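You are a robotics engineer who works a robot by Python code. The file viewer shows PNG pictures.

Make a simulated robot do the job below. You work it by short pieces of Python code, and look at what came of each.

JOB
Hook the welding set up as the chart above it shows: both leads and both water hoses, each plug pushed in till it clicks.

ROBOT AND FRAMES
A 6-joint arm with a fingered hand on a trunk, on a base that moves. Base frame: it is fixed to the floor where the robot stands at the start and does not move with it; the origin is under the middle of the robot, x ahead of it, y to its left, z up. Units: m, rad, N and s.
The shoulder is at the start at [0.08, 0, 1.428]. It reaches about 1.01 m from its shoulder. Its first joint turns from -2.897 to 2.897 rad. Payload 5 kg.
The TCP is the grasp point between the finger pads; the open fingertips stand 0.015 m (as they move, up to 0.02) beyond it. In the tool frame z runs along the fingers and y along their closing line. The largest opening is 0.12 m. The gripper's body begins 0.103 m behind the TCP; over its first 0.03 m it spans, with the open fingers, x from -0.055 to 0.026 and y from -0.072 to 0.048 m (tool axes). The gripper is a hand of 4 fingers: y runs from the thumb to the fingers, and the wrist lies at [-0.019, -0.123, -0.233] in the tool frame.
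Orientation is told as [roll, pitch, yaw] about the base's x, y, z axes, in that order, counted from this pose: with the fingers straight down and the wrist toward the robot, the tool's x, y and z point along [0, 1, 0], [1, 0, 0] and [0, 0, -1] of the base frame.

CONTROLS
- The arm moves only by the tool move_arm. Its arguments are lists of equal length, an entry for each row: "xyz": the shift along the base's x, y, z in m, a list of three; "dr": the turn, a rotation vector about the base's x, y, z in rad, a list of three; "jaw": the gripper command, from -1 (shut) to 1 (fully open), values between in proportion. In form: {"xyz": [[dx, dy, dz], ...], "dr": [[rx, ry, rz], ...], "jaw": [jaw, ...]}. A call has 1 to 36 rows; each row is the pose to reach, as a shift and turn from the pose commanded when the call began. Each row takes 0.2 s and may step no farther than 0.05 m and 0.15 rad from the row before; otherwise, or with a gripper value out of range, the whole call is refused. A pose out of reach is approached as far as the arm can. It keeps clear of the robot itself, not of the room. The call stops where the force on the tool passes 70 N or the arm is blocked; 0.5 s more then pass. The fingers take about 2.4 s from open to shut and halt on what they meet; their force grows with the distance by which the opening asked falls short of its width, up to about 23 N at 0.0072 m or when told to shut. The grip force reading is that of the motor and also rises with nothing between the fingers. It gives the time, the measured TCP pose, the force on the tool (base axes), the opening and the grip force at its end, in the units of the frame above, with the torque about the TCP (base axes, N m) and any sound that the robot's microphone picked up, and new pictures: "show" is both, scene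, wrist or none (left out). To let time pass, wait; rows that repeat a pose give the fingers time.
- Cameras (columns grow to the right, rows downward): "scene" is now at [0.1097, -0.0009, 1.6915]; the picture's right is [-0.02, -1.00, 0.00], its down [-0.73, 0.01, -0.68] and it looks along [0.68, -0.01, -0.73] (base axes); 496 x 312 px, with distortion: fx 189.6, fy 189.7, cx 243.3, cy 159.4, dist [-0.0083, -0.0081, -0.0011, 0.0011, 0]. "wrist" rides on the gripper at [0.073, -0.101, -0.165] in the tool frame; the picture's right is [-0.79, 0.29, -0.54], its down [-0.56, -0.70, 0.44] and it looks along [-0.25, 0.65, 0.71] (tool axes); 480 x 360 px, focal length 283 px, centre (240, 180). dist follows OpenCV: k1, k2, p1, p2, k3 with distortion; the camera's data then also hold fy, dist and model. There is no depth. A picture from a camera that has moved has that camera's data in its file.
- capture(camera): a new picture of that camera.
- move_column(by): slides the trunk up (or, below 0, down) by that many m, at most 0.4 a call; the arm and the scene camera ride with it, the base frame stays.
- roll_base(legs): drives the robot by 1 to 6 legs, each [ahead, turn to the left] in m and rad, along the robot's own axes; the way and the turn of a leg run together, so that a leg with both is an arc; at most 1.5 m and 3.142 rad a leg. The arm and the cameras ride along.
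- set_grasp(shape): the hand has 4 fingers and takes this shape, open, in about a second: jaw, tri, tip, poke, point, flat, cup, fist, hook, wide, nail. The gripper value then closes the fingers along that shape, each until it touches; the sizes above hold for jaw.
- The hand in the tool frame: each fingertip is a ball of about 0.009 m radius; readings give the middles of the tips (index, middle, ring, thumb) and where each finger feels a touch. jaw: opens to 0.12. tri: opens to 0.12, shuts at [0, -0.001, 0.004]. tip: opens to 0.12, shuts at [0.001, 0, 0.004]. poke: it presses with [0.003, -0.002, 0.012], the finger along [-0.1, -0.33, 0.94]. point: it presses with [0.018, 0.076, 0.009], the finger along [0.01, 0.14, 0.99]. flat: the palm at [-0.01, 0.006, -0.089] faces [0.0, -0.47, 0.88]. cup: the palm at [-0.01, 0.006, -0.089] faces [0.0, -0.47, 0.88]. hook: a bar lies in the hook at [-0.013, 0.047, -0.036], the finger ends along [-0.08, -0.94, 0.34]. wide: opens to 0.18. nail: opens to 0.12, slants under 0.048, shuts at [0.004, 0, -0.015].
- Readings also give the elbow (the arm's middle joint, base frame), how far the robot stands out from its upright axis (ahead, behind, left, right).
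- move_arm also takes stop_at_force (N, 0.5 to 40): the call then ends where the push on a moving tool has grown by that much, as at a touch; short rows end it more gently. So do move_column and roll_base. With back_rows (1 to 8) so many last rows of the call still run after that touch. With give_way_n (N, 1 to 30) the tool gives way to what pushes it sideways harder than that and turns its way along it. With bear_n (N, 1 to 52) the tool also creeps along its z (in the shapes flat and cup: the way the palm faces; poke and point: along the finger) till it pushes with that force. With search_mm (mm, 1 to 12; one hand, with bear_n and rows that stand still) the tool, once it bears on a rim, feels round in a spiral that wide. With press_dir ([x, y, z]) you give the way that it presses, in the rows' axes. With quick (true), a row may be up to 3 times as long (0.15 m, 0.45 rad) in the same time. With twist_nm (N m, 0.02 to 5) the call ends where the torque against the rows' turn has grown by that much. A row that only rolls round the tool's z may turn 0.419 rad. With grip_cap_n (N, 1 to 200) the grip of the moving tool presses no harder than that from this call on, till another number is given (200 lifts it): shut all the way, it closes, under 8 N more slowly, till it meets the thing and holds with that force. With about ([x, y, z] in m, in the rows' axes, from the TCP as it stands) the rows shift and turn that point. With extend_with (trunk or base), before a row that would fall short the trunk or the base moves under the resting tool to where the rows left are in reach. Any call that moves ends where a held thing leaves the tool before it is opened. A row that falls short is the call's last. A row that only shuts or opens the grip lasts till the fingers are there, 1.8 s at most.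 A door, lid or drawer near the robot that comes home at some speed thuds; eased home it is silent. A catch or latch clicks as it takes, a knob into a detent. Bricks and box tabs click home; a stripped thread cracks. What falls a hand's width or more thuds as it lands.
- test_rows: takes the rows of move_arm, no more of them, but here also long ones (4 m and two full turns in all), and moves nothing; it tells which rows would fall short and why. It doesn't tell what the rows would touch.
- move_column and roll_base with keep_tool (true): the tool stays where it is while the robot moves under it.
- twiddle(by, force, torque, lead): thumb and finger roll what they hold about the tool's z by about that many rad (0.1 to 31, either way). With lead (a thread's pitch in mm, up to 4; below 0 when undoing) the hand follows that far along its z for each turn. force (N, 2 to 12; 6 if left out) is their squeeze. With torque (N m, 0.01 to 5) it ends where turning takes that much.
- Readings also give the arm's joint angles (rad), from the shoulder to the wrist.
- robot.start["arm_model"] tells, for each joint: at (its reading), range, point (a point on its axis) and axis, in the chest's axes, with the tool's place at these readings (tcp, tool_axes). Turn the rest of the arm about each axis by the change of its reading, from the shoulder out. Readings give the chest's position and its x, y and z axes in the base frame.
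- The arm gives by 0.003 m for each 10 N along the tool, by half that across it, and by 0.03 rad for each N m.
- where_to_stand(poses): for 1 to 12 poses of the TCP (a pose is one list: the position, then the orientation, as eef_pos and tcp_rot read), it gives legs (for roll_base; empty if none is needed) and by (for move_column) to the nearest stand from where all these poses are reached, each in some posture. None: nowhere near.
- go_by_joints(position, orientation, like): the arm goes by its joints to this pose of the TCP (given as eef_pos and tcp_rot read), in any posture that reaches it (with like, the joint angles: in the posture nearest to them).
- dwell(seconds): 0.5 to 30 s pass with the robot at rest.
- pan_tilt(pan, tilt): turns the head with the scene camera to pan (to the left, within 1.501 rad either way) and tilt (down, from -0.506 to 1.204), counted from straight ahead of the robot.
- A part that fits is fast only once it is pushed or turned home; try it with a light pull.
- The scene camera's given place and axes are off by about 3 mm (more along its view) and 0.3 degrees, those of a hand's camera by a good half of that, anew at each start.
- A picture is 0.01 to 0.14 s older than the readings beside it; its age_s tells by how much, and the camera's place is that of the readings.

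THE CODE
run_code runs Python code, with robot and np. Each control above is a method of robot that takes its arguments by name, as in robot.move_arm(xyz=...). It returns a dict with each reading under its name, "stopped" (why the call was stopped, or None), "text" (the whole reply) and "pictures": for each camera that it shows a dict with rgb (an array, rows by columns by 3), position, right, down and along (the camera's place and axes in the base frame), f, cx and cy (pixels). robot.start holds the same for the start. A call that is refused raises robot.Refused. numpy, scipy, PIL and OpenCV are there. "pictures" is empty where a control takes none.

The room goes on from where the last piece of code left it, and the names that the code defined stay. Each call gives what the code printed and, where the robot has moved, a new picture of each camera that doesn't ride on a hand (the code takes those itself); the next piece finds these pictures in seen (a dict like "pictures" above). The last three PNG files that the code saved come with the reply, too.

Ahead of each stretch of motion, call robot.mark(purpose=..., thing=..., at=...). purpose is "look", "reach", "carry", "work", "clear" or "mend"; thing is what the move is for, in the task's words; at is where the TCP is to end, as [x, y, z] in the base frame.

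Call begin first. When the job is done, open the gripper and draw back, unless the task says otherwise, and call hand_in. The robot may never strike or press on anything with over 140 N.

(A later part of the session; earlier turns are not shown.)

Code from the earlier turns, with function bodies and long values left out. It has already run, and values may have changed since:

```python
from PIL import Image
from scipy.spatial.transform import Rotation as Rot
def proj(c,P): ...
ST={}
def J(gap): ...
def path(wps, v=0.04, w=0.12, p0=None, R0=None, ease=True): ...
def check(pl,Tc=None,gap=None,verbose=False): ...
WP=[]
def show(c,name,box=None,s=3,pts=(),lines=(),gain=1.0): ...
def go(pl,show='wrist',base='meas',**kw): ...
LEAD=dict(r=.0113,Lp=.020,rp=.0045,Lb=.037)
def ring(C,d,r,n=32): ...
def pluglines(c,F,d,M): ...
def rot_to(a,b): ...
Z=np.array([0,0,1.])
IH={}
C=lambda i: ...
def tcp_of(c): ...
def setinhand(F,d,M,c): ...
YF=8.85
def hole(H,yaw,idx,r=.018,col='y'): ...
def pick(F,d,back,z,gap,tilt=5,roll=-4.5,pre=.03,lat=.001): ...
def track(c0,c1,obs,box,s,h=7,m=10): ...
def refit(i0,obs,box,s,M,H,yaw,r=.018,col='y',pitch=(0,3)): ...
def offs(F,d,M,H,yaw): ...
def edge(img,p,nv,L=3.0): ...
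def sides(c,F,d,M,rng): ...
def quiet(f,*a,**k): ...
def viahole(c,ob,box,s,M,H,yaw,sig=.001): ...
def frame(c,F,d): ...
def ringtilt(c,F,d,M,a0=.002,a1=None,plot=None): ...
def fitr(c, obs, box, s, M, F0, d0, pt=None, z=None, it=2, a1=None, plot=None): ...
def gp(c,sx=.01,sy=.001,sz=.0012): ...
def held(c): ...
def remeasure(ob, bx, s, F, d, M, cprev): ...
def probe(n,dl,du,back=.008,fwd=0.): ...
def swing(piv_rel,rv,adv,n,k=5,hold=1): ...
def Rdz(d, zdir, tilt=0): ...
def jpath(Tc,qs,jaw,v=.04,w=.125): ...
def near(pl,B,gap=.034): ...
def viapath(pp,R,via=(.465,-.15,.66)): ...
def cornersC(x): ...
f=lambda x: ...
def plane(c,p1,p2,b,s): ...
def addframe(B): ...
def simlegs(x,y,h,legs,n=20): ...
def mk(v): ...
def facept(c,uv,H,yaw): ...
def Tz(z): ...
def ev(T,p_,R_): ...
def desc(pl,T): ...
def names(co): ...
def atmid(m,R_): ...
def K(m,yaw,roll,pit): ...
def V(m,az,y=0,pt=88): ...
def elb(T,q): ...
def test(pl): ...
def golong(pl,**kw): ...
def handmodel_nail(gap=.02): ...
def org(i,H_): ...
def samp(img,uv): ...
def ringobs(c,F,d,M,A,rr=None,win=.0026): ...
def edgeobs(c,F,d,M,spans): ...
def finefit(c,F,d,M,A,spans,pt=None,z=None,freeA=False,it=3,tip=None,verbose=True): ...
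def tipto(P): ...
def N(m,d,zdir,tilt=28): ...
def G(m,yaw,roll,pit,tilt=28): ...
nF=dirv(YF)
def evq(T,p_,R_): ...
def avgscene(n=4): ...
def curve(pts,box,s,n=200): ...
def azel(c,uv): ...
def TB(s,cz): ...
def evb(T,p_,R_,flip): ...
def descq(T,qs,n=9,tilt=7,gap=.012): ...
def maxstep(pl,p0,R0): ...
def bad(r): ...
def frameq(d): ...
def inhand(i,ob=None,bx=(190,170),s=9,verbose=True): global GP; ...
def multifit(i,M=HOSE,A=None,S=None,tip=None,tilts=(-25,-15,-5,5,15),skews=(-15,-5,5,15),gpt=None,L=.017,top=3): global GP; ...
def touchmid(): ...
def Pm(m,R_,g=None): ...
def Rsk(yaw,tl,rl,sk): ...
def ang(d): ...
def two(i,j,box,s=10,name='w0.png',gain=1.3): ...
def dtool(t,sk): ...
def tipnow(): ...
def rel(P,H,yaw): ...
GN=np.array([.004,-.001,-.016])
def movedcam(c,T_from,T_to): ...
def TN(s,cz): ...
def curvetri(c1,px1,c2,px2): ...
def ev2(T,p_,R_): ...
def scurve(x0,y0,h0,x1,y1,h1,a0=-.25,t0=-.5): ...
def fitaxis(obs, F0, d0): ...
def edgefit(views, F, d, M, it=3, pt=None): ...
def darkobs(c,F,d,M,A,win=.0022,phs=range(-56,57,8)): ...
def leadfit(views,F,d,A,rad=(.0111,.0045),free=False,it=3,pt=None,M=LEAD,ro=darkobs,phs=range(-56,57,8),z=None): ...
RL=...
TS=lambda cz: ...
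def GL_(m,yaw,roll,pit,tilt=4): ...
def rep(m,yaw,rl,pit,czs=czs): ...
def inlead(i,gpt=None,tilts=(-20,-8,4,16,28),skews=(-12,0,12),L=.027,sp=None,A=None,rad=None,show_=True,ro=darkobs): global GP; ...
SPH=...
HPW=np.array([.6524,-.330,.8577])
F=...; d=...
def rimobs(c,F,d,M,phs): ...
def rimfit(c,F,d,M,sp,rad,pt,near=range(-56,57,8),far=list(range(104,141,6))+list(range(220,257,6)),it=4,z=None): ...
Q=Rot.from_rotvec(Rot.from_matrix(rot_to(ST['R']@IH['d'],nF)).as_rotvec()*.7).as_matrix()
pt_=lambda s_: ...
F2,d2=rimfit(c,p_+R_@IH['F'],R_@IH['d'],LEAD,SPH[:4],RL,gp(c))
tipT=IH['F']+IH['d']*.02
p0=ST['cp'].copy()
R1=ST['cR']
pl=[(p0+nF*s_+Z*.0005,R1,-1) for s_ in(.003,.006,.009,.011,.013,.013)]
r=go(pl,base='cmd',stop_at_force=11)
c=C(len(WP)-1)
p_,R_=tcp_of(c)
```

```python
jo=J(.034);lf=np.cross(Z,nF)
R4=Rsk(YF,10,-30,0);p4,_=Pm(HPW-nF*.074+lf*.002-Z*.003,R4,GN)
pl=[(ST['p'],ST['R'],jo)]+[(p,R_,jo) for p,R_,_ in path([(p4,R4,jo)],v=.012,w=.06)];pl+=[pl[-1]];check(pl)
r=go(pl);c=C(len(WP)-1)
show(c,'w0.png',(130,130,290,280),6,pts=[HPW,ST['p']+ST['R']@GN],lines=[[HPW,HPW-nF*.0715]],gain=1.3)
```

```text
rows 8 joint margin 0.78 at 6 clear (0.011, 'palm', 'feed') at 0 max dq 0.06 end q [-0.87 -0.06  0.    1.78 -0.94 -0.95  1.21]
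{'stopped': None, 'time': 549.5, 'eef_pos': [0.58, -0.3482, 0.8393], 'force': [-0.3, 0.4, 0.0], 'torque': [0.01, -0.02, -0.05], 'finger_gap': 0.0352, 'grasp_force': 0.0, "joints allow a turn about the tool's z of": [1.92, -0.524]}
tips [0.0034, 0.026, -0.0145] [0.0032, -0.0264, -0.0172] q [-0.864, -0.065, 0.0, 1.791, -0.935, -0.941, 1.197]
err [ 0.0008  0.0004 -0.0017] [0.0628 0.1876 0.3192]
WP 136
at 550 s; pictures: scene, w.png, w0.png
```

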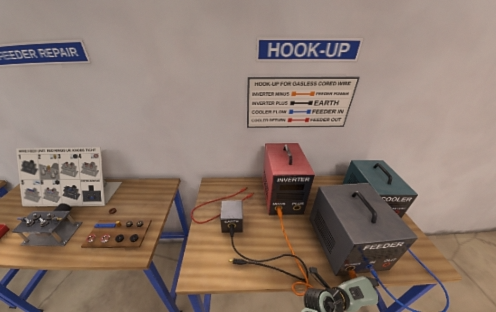

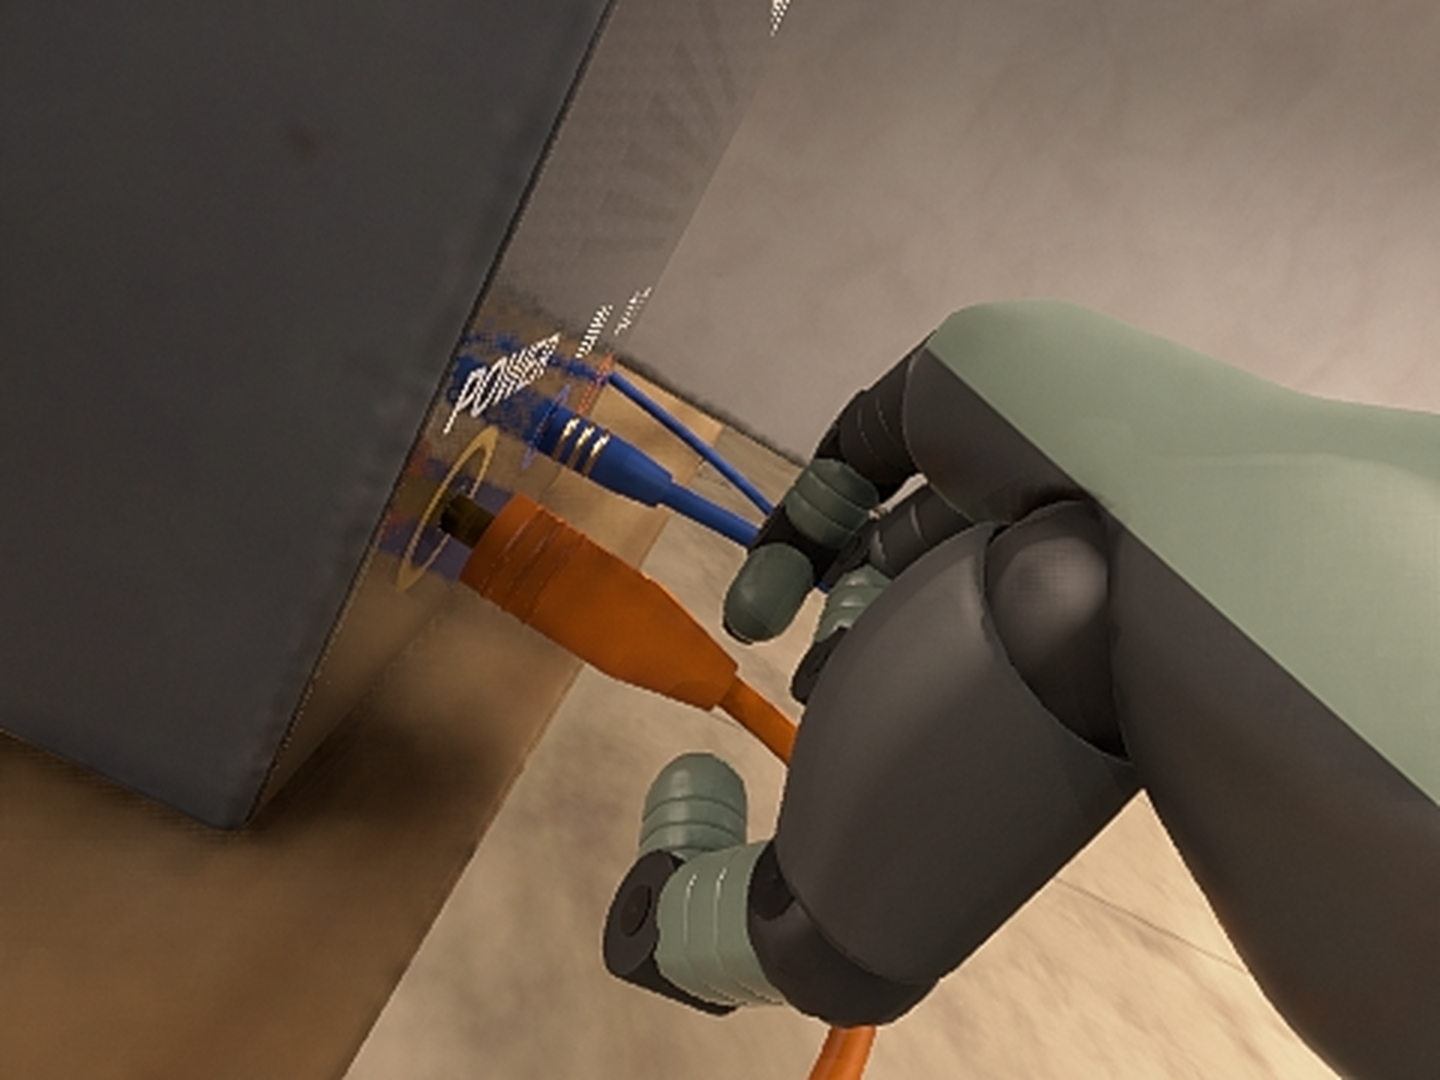

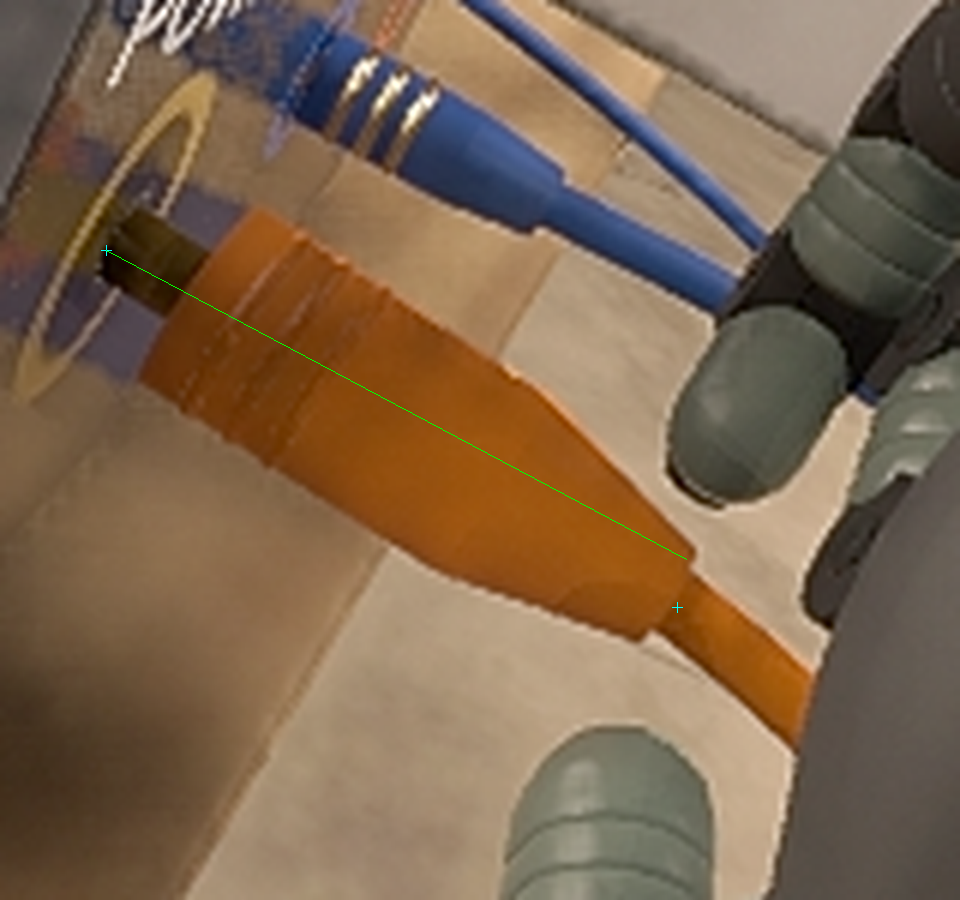

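```python
p5=ST['cp']-nF*.0065-Z*.001;R4=ST['cR']
r=go([(p5,R4,J(.026)),(p5,R4,-1),(p5,R4,-1),(p5,R4,-1)],base='cmd');print(r['text']);print(rel(ST['p']+ST['R']@GN,HPW,YF))
c=C(len(WP)-1)
show(c,'w0.png',(130,130,290,280),6,pts=[HPW,ST['p']+ST['R']@GN],lines=[[HPW,HPW-nF*.0715]],gain=1.3)
```

```text
{'stopped': None, 'time': 552.0, 'eef_pos': [0.5728, -0.3476, 0.841], 'force': [-0.6, -0.8, 0.3], 'mean force': [-0.11, 0.4, 0.05], 'torque': [0.0, -0.04, -0.09], 'finger_gap': 0.0056, 'grasp_force': 18.2, 'touch': [[0.0125, 0.0071, -0.0146], None, None, None], "joints allow a turn about the tool's z of": [1.92, -0.524]}
tips [0.0068, 0.0116, -0.0155] [0.0037, -0.0125, -0.0167] q [-0.853, -0.075, 0.0, 1.798, -0.934, -0.932, 1.196]
err [-0.     0.002  0.001] [-0.0502  0.1695  0.2617]
WP 137
time: 552.0
eef_pos: [0.5728, -0.3476, 0.841]
tcp_rot: [0.171, -0.524, -1.41]
force: [-0.6, -0.8, 0.3]
mean force: [-0.11, 0.4, 0.05]
torque: [0.0, -0.04, -0.09]
finger_gap: 0.0056
grasp_force: 18.2
shape: nail
fingertips: [[0.0068, 0.0116, -0.0155], [-0.0112, -0.0053, -0.0612], [-0.033, -0.0076, -0.0698], [0.0037, -0.0125, -0.0167]]
touch: [[0.0125, 0.0071, -0.0146], -, -, -]
joint angles: [-0.853, -0.075, 0.0, 1.798, -0.934, -0.932, 1.196]
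elbow: [0.1792, 0.0174, 0.9622]
joints allow a turn about the tool's z of: [1.92, -0.524]
trunk travel left (down, up): [-0.649, 0.191]
robot x, y, heading: [0.1536, 0.1029, -1.35]
stands out: [0.571, 0.296, 0.381, 0.338]
chest position: [0.1528, 0.1011, 1.369]
chest axes: [[0.2255, -0.9743, 0.0], [0.9743, 0.2255, 0.0], [0.0, 0.0, 1.0]]
head pan, tilt: [1.4, 0.599]
[-0.0802  0.004  -0.003 ]
at 552 s; pictures: scene, w.png, w0.png
```

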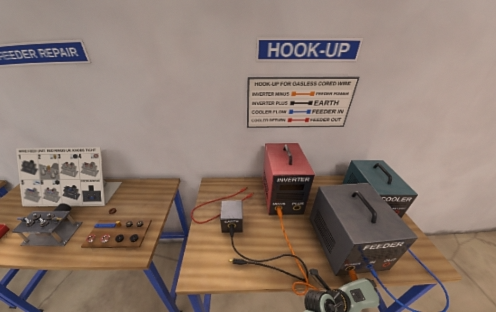

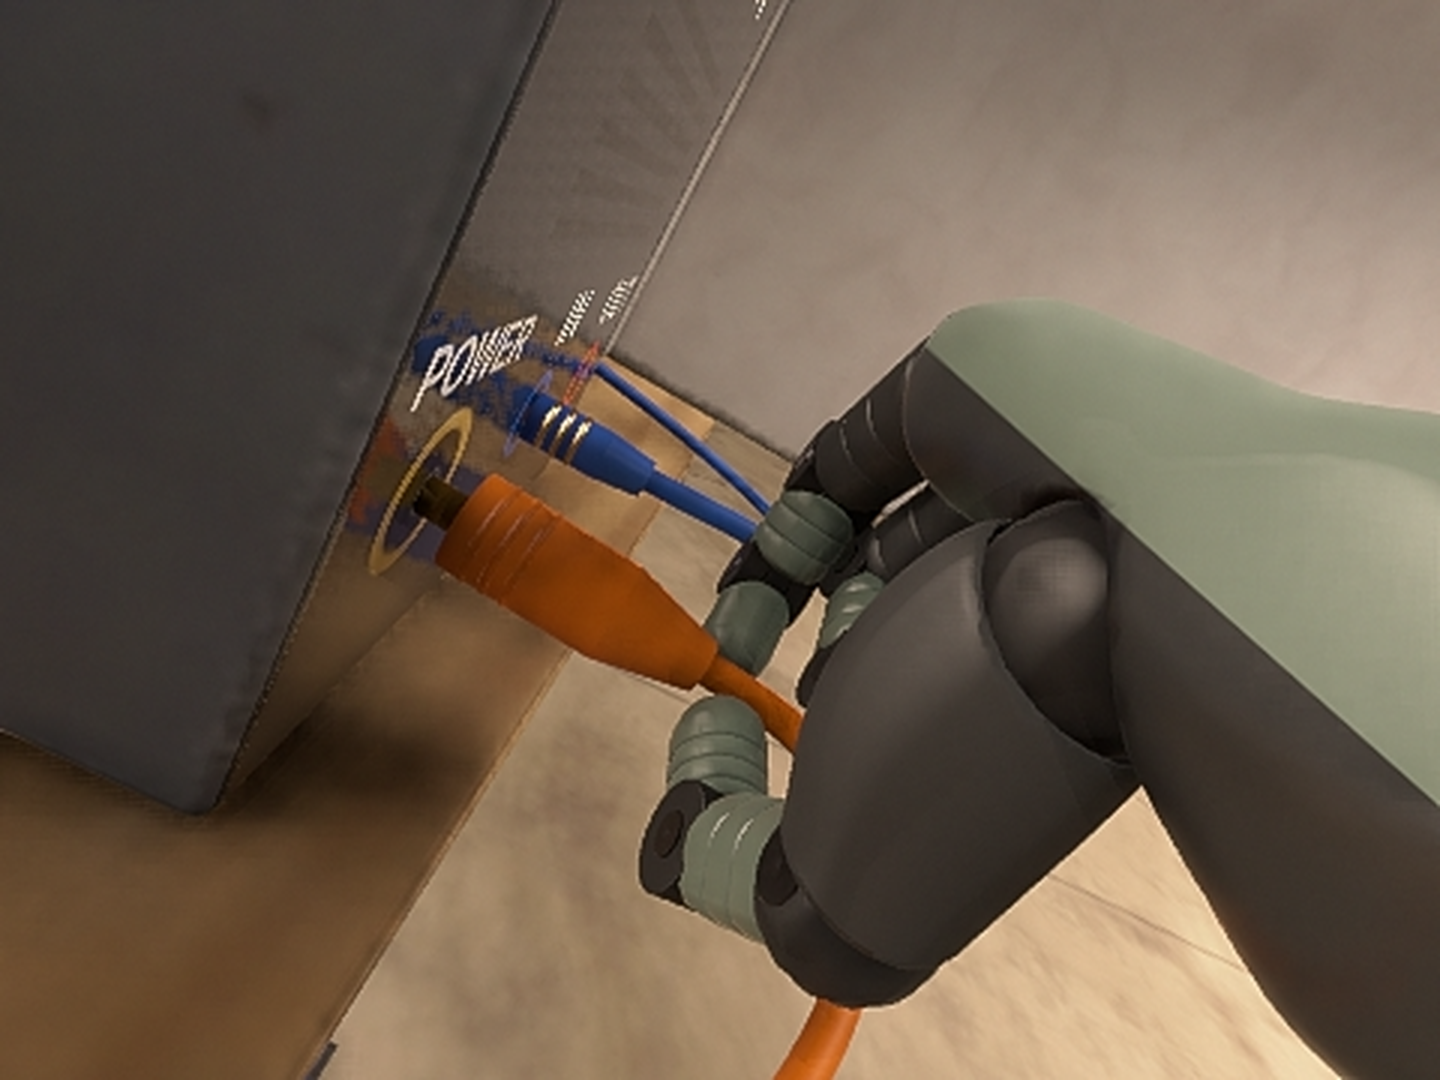

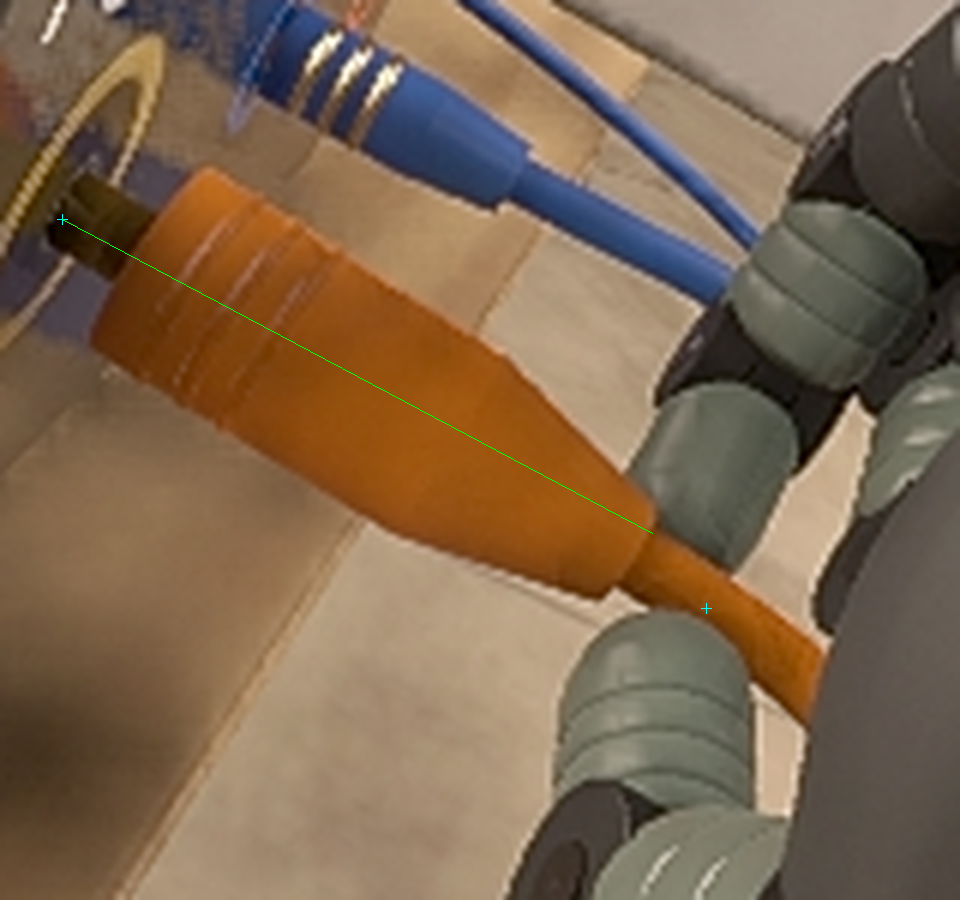

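```python
p0=ST['p'].copy();R2=ST['cR'];sh=-lf*.0025+Z*.0015
pl=[(p0,R2,-1),(p0+sh+nF*.001,R2,-1)]+[(p0+sh+nF*s_,R2,-1) for s_ in list(np.arange(.004,.0321,.0035))+[.032]];check(pl)
r=go(pl,stop_at_force=38);print(r['text']);print(rel(ST['p']+ST['R']@GN,HPW,YF))
c=C(len(WP)-1)
show(c,'w0.png',(130,130,290,280),6,pts=[HPW,ST['p']+ST['R']@GN],lines=[[HPW,HPW-nF*.061]],gain=1.3)
```

```text
rows 12 joint margin 0.76 at 0 clear (0.034, 'knuck', 'feed') at 10 max dq 0.01 end q [-0.9  -0.01  0.    1.74 -0.96 -0.98  1.23]
{'stopped': None, 'time': 555.1, 'eef_pos': [0.5896, -0.3507, 0.8411], 'force': [-33.7, -8.1, 2.1], 'torque': [0.17, -0.7, 0.09], 'finger_gap': 0.0061, 'grasp_force': 23.0, 'touch': [[0.0074, 0.0066, -0.0171], None, None, [0.0071, -0.0066, -0.019]], "joints allow a turn about the tool's z of": [2.094, -3.665], 'heard': 'snap'}
tips [0.0049, 0.0127, -0.0148] [-0.0011, -0.0109, -0.0194] q [-0.881, -0.028, 0.0, 1.749, -0.955, -0.963, 1.236]
err [-0.0152 -0.0056 -0.0014] [ 0.3008 -0.6321 -0.6848]
WP 138
time: 555.1
eef_pos: [0.5896, -0.3507, 0.8411]
tcp_rot: [0.188, -0.52, -1.435]
force: [-33.7, -8.1, 2.1]
torque: [0.17, -0.7, 0.09]
finger_gap: 0.0061
grasp_force: 23.0
shape: nail
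fingertips: [[0.0049, 0.0127, -0.0148], [-0.0109, -0.0031, -0.0689], [-0.0332, -0.0054, -0.0781], [-0.0011, -0.0109, -0.0194]]
touch: [[0.0074, 0.0066, -0.0171], -, -, [0.0071, -0.0066, -0.019]]
joint angles: [-0.881, -0.028, 0.0, 1.749, -0.955, -0.963, 1.236]
elbow: [0.195, 0.0112, 0.9614]
joints allow a turn about the tool's z of: [2.094, -3.665]
trunk travel left (down, up): [-0.649, 0.191]
robot x, y, heading: [0.1536, 0.1029, -1.35]
stands out: [0.576, 0.296, 0.399, 0.338]
chest position: [0.1488, 0.1005, 1.3696]
chest axes: [[0.2244, -0.9745, 0.0001], [0.9745, 0.2244, 0.0037], [-0.0036, -0.0007, 1.0]]
head pan, tilt: [1.4, 0.599]
heard: snap
[-0.0641 -0.0018 -0.0028]
at 555 s; pictures: scene, w.png, w0.png
```

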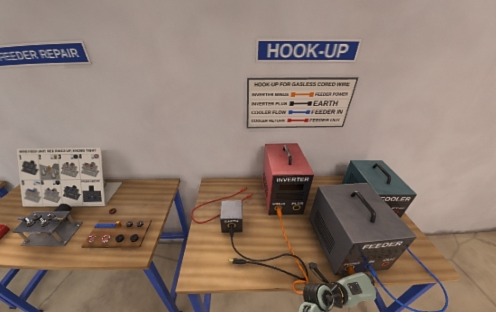

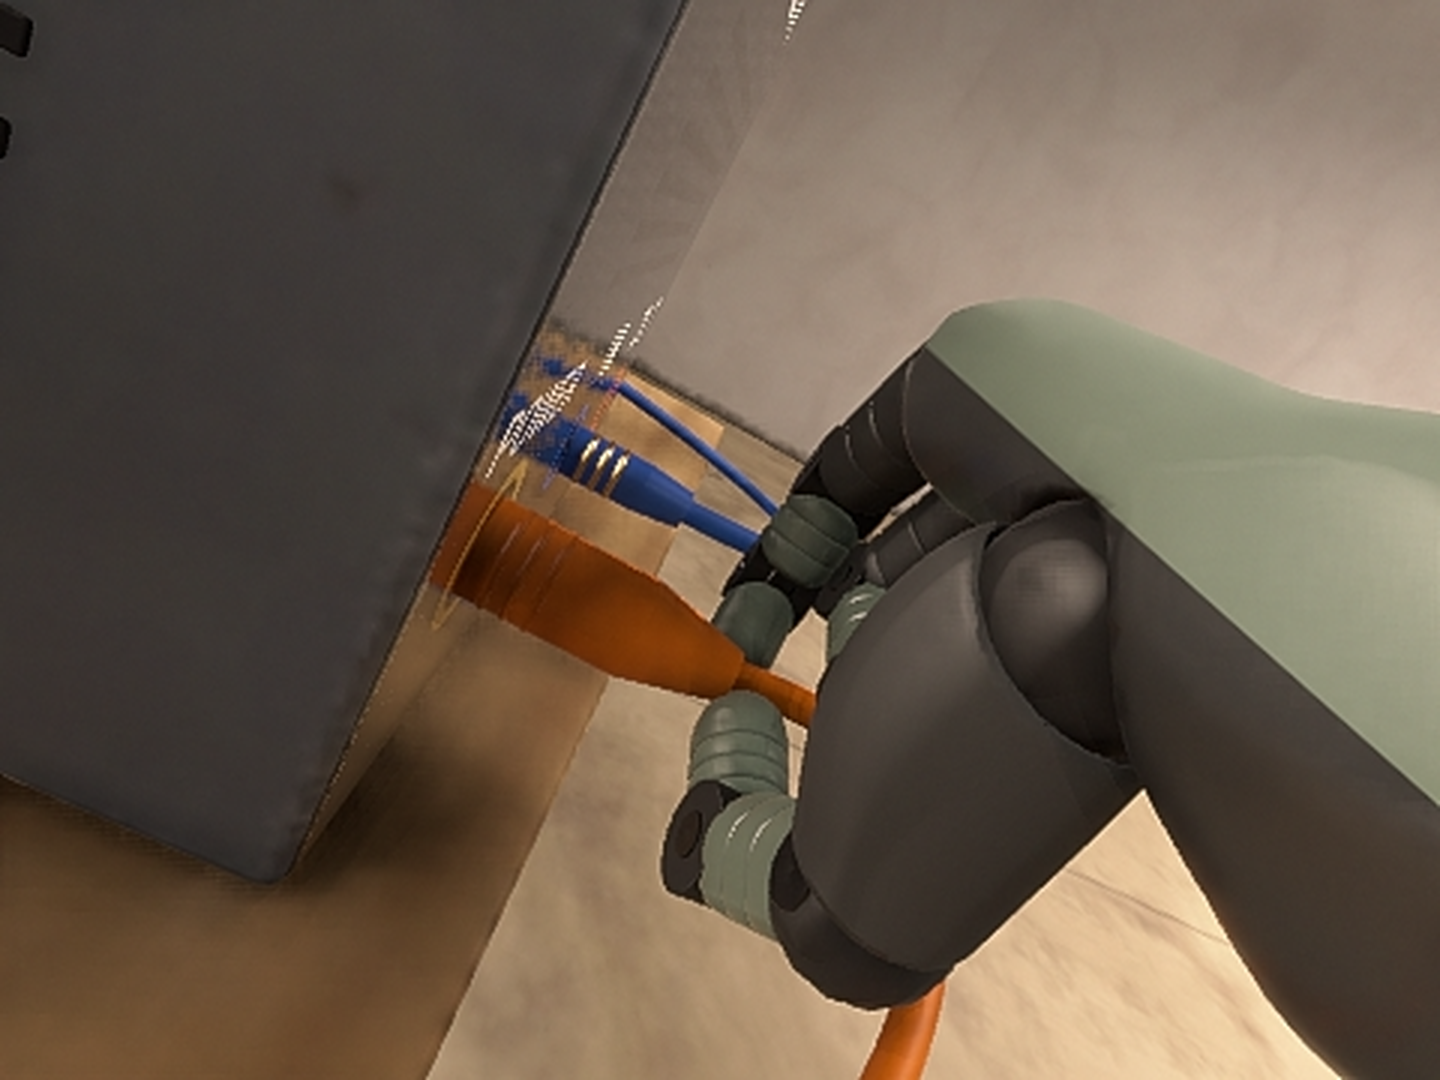

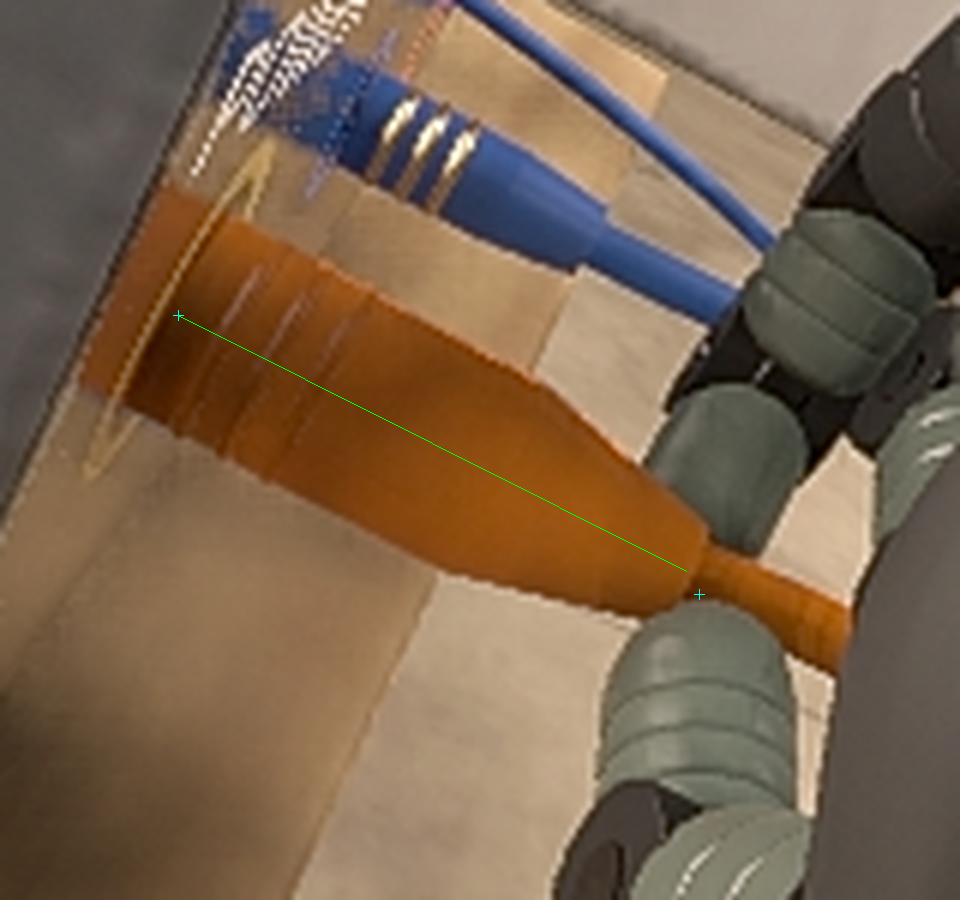

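```python
p0=ST['cp'].copy();R2=ST['cR']
pl=[(p0-nF*s_,R2,-1) for s_ in (.006,.012,.018,.022,.025,.027,.027,.027)]
r=go(pl,base='cmd');print(r['text']);print(rel(ST['p']+ST['R']@GN,HPW,YF))
c=C(len(WP)-1)
show(c,'w0.png',(130,130,290,280),6,pts=[HPW,ST['p']+ST['R']@GN],lines=[[HPW,HPW-nF*.061]],gain=1.3)
```

```text
{'stopped': None, 'time': 557.2, 'eef_pos': [0.5836, -0.3497, 0.8419], 'force': [13.1, 1.0, 0.5], 'mean force': [15.01, 1.36, 0.59], 'torque': [-0.01, 0.23, -0.29], 'finger_gap': 0.0054, 'grasp_force': 22.8, 'touch': [[0.0102, 0.0061, -0.0161], None, None, None], "joints allow a turn about the tool's z of": [1.92, -0.524]}
tips [0.0049, 0.0111, -0.0151] [-0.0001, -0.0112, -0.0177] q [-0.866, -0.051, 0.0, 1.78, -0.944, -0.951, 1.206]
err [ 0.0055 -0.0004 -0.0006] [-0.1475  0.0542 -0.254 ]
WP 139
time: 557.2
eef_pos: [0.5836, -0.3497, 0.8419]
tcp_rot: [0.173, -0.526, -1.42]
force: [13.1, 1.0, 0.5]
mean force: [15.01, 1.36, 0.59]
torque: [-0.01, 0.23, -0.29]
finger_gap: 0.0054
grasp_force: 22.8
shape: nail
fingertips: [[0.0049, 0.0111, -0.0151], [-0.0109, -0.0031, -0.0689], [-0.0332, -0.0054, -0.0781], [-0.0001, -0.0112, -0.0177]]
touch: [[0.0102, 0.0061, -0.0161], -, -, -]
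joint angles: [-0.866, -0.051, 0.0, 1.78, -0.944, -0.951, 1.206]
elbow: [0.1856, 0.0161, 0.9607]
joints allow a turn about the tool's z of: [1.92, -0.524]
trunk travel left (down, up): [-0.649, 0.191]
robot x, y, heading: [0.1536, 0.1029, -1.35]
stands out: [0.575, 0.296, 0.392, 0.338]
chest position: [0.1556, 0.1012, 1.3692]
chest axes: [[0.2255, -0.9742, -0.0002], [0.9742, 0.2255, -0.0017], [0.0017, 0.0002, 1.0]]
head pan, tilt: [1.4, 0.599]
[-0.0698  0.0002 -0.0021]
at 557 s; pictures: scene, w.png, w0.png
```

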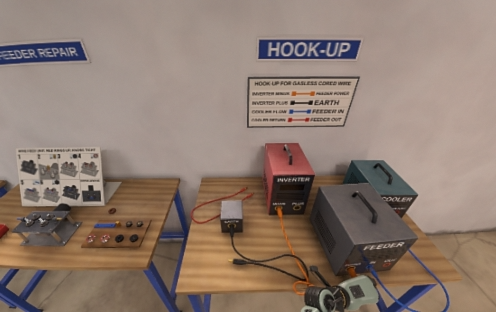

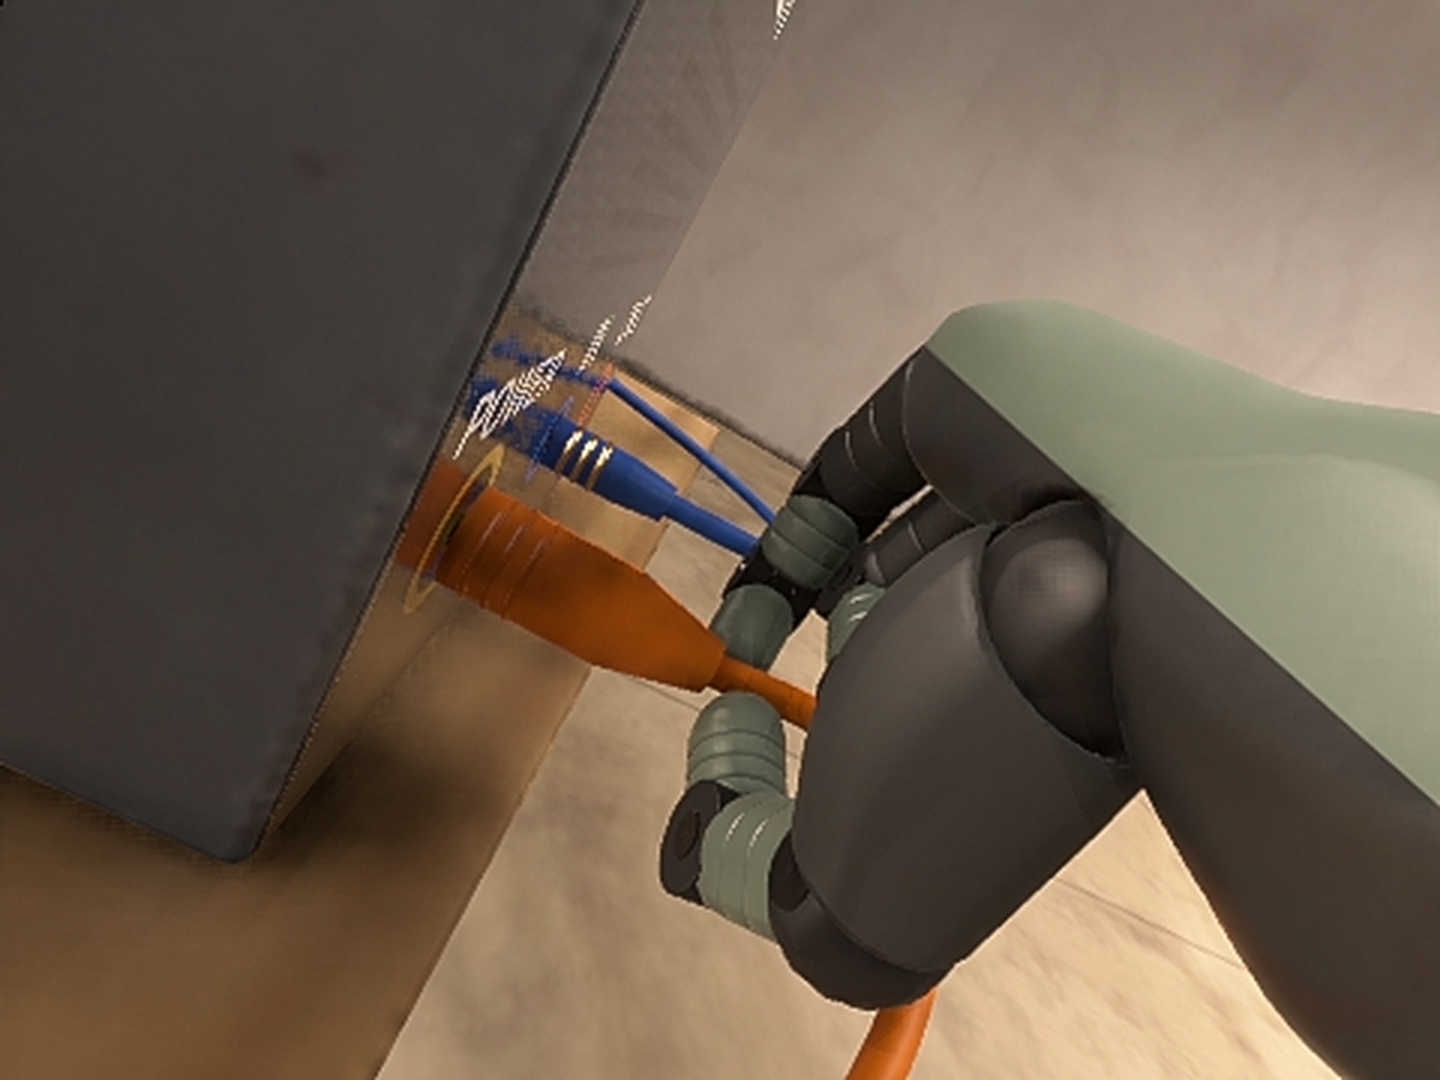

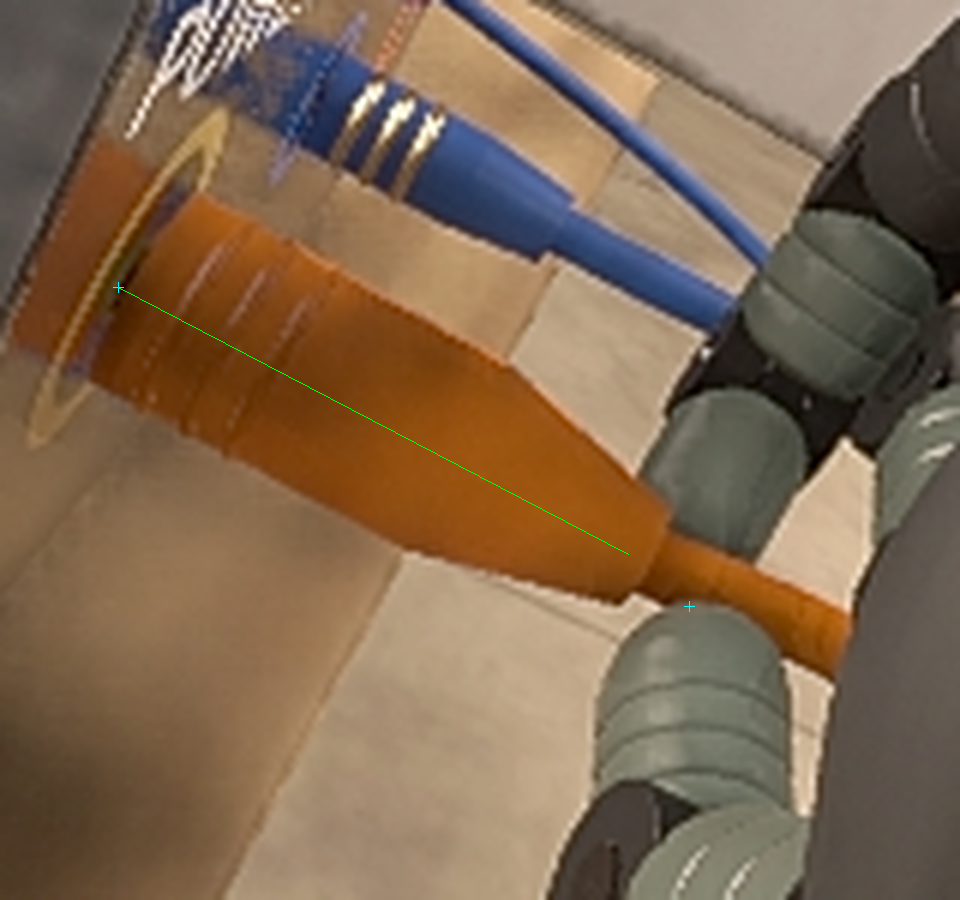

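```python
p0=ST['cp'].copy();R2=ST['cR']
pl=[(p0+nF*s_,R2,-1) for s_ in (.005,.009,.012,.014,.014)]
r=go(pl,base='cmd');print(r['text'].split('finger_gap')[0]);print(rel(ST['p']+ST['R']@GN,HPW,YF))
c=C(len(WP)-1)
show(c,'w0.png',(130,130,290,280),6,pts=[HPW,ST['p']+ST['R']@GN],lines=[[HPW,HPW-nF*.061]],gain=1.3)
SC4=avgscene(6);show(SC4,'s0.png',(215,200,375,312),7,gain=1.2)
```

```text
{'stopped': None, 'time': 558.3, 'eef_pos': [0.5861, -0.351, 0.841], 'force': [-13.1, -4.1, 1.1], 'torque': [0.08, -0.32, -0.09], 'finger_gap': 0.0057, 'grasp_force': 23.3, 'touch': [[0.0074, 0.0061, -0.0175], None, None, None], "joints allow a turn about the tool's z of": [2.094, -3.491]}
tips [0.0049, 0.0111, -0.0151] [-0.0012, -0.0118, -0.0192] q [-0.874, -0.038, 0.0, 1.763, -0.951, -0.96, 1.223]
err [-0.0059 -0.0039 -0.0015] [ 0.2787 -0.0825 -0.7126]
WP 140
time: 558.3
eef_pos: [0.5861, -0.351, 0.841]
tcp_rot: [0.177, -0.519, -1.43]
force: [-13.1, -4.1, 1.1]
torque: [0.08, -0.32, -0.09]

[-0.0675 -0.0015 -0.0029]
at 558 s; pictures: scene, w.png, w0.png, s0.png
```

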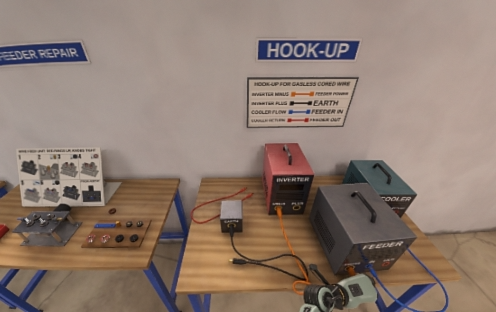

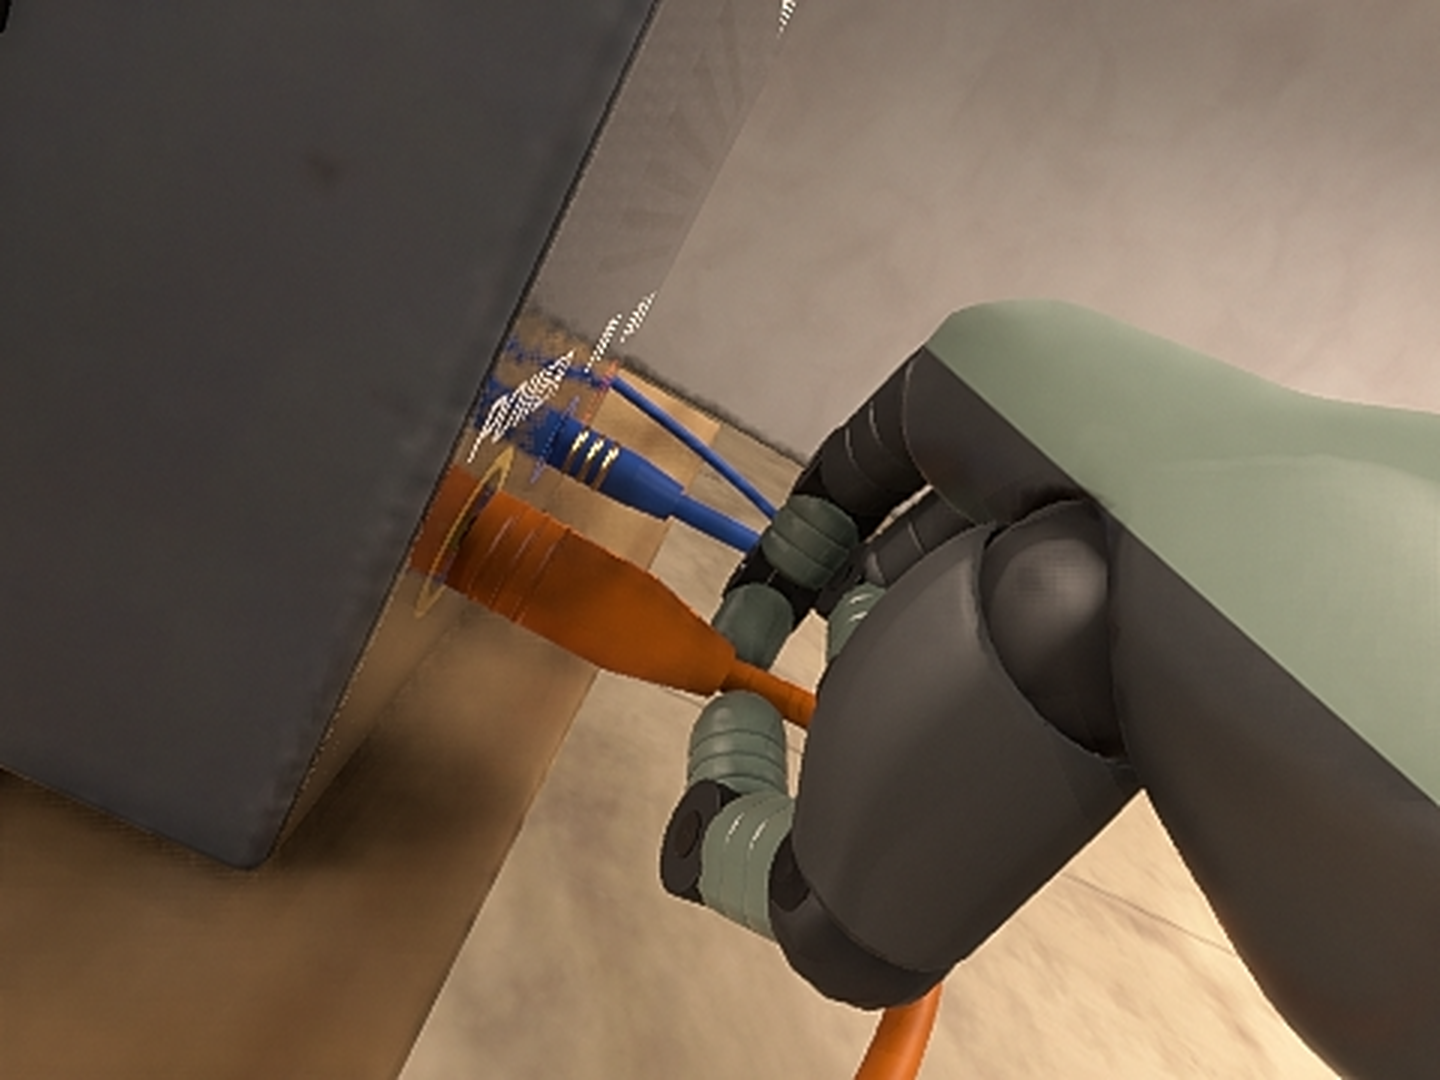

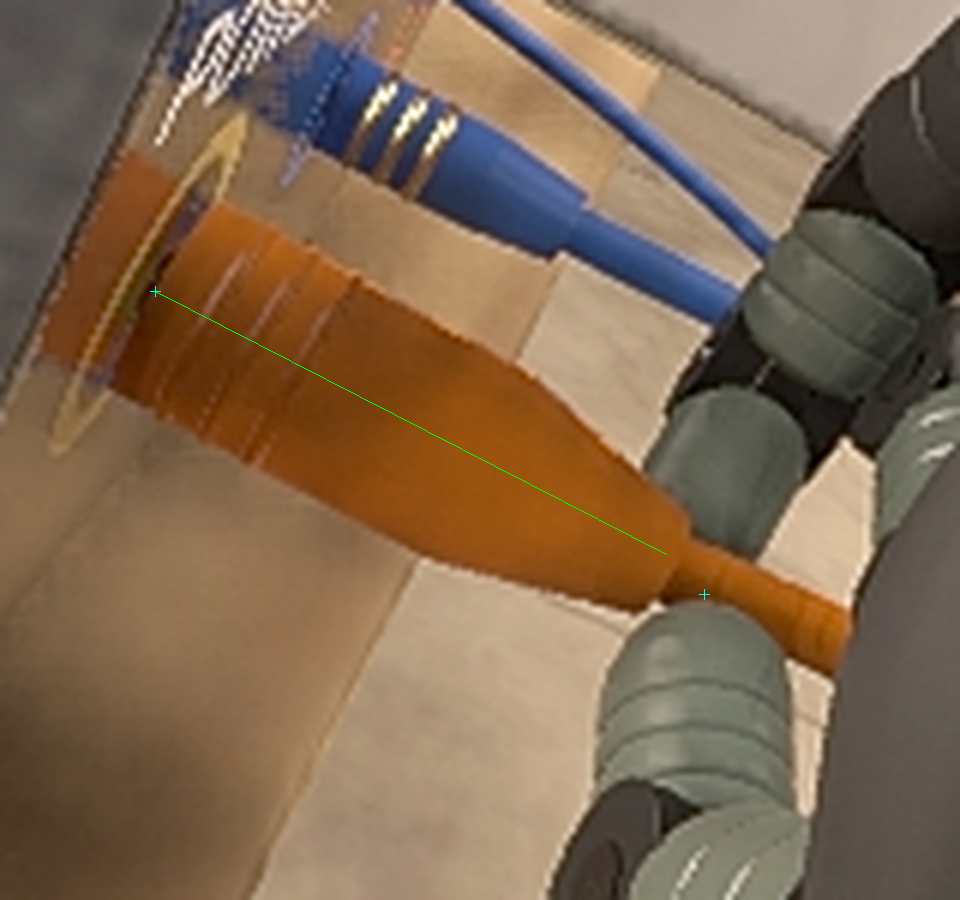

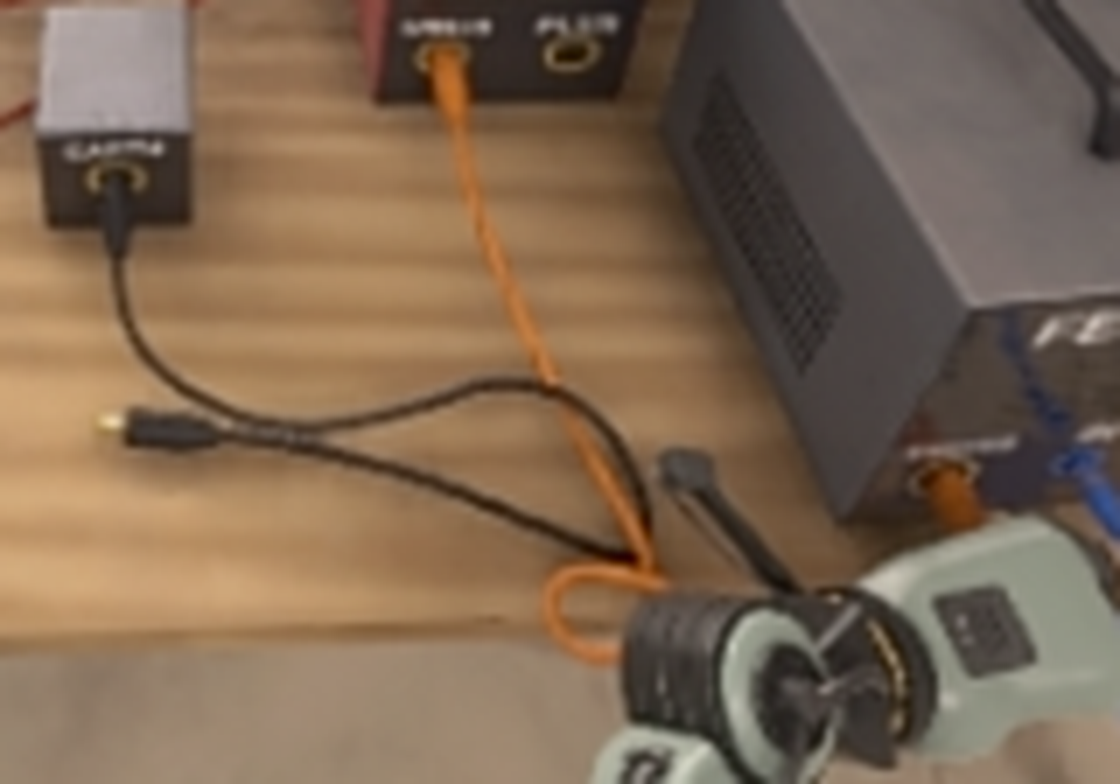

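```python
p0=ST['cp'].copy();R2=ST['cR']
pl=[(p0+nF*s_,R2,-1) for s_ in (.003,.006,.009,.012,.012)]
r=go(pl,base='cmd');print(r['text'].split('finger_gap')[0],r.get('heard'));print(rel(ST['p']+ST['R']@GN,HPW,YF))
i1=len(WP)-1
p0=ST['cp'].copy()
pl=[(p0-nF*s_,R2,-1) for s_ in (.006,.012,.015)]+[(p0-nF*.015,R2,J(.03))]
r=go(pl,base='cmd');print(r['text'].split('finger_gap')[0],r.get('heard'))
ims=[]
for i in(138,140,i1,len(WP)-1):
    c=C(i);u,v=proj(c,HPW);b=(int(u)-25,int(v)-30,int(u)+35,int(v)+30);show(c,'t.png',b,6,pts=[HPW],gain=1.3);ims.append(Image.open('t.png').copy())
o=Image.new('RGB',(1440,360));[o.paste(im,(360*k,0)) for k,im in enumerate(ims)];o.save('w0.png')
```

```text
{'stopped': None, 'time': 559.5, 'eef_pos': [0.5902, -0.3507, 0.841], 'force': [-33.0, -9.0, 3.2], 'torque': [0.19, -0.66, 0.13], 'finger_gap': 0.0061, 'grasp_force': 23.1, 'touch': [[0.0074, 0.0063, -0.017], None, None, [0.0069, -0.0052, -0.0189]], "joints allow a turn about the tool's z of": [2.094, -3.491]}
tips [0.0053, 0.0127, -0.0151] [-0.0012, -0.0104, -0.0188] q [-0.883, -0.028, 0.0, 1.749, -0.955, -0.965, 1.236]
err [-0.0136 -0.0054 -0.0015] [ 0.3429 -0.5258 -0.7995]
WP 141
time: 559.5
eef_pos: [0.5902, -0.3507, 0.841]
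tcp_rot: [0.186, -0.519, -1.436]
force: [-33.0, -9.0, 3.2]
torque: [0.19, -0.66, 0.13]
 None
[-0.0635 -0.0019 -0.0029]
{'stopped': None, 'time': 561.4, 'eef_pos': [0.5876, -0.3488, 0.841], 'force': [-0.4, 0.2, -0.1], 'torque': [0.0, 0.02, 0.0], 'finger_gap': 0.0306, 'grasp_force': 0.1, "joints allow a turn about the tool's z of": [2.094, -3.316]}
tips [0.003, 0.0245, -0.0142] [0.0033, -0.0253, -0.0163] q [-0.874, -0.038, 0.0, 1.766, -0.948, -0.955, 1.211]
err [-0.0014 -0.0012 -0.0015] [-0.0344  0.0716 -0.0248]
WP 142
time: 561.4
eef_pos: [0.5876, -0.3488, 0.841]
tcp_rot: [0.173, -0.524, -1.416]
force: [-0.4, 0.2, -0.1]
torque: [0.0, 0.02, 0.0]
 None
at 561 s; pictures: scene, w.png, t.png, w0.png
```

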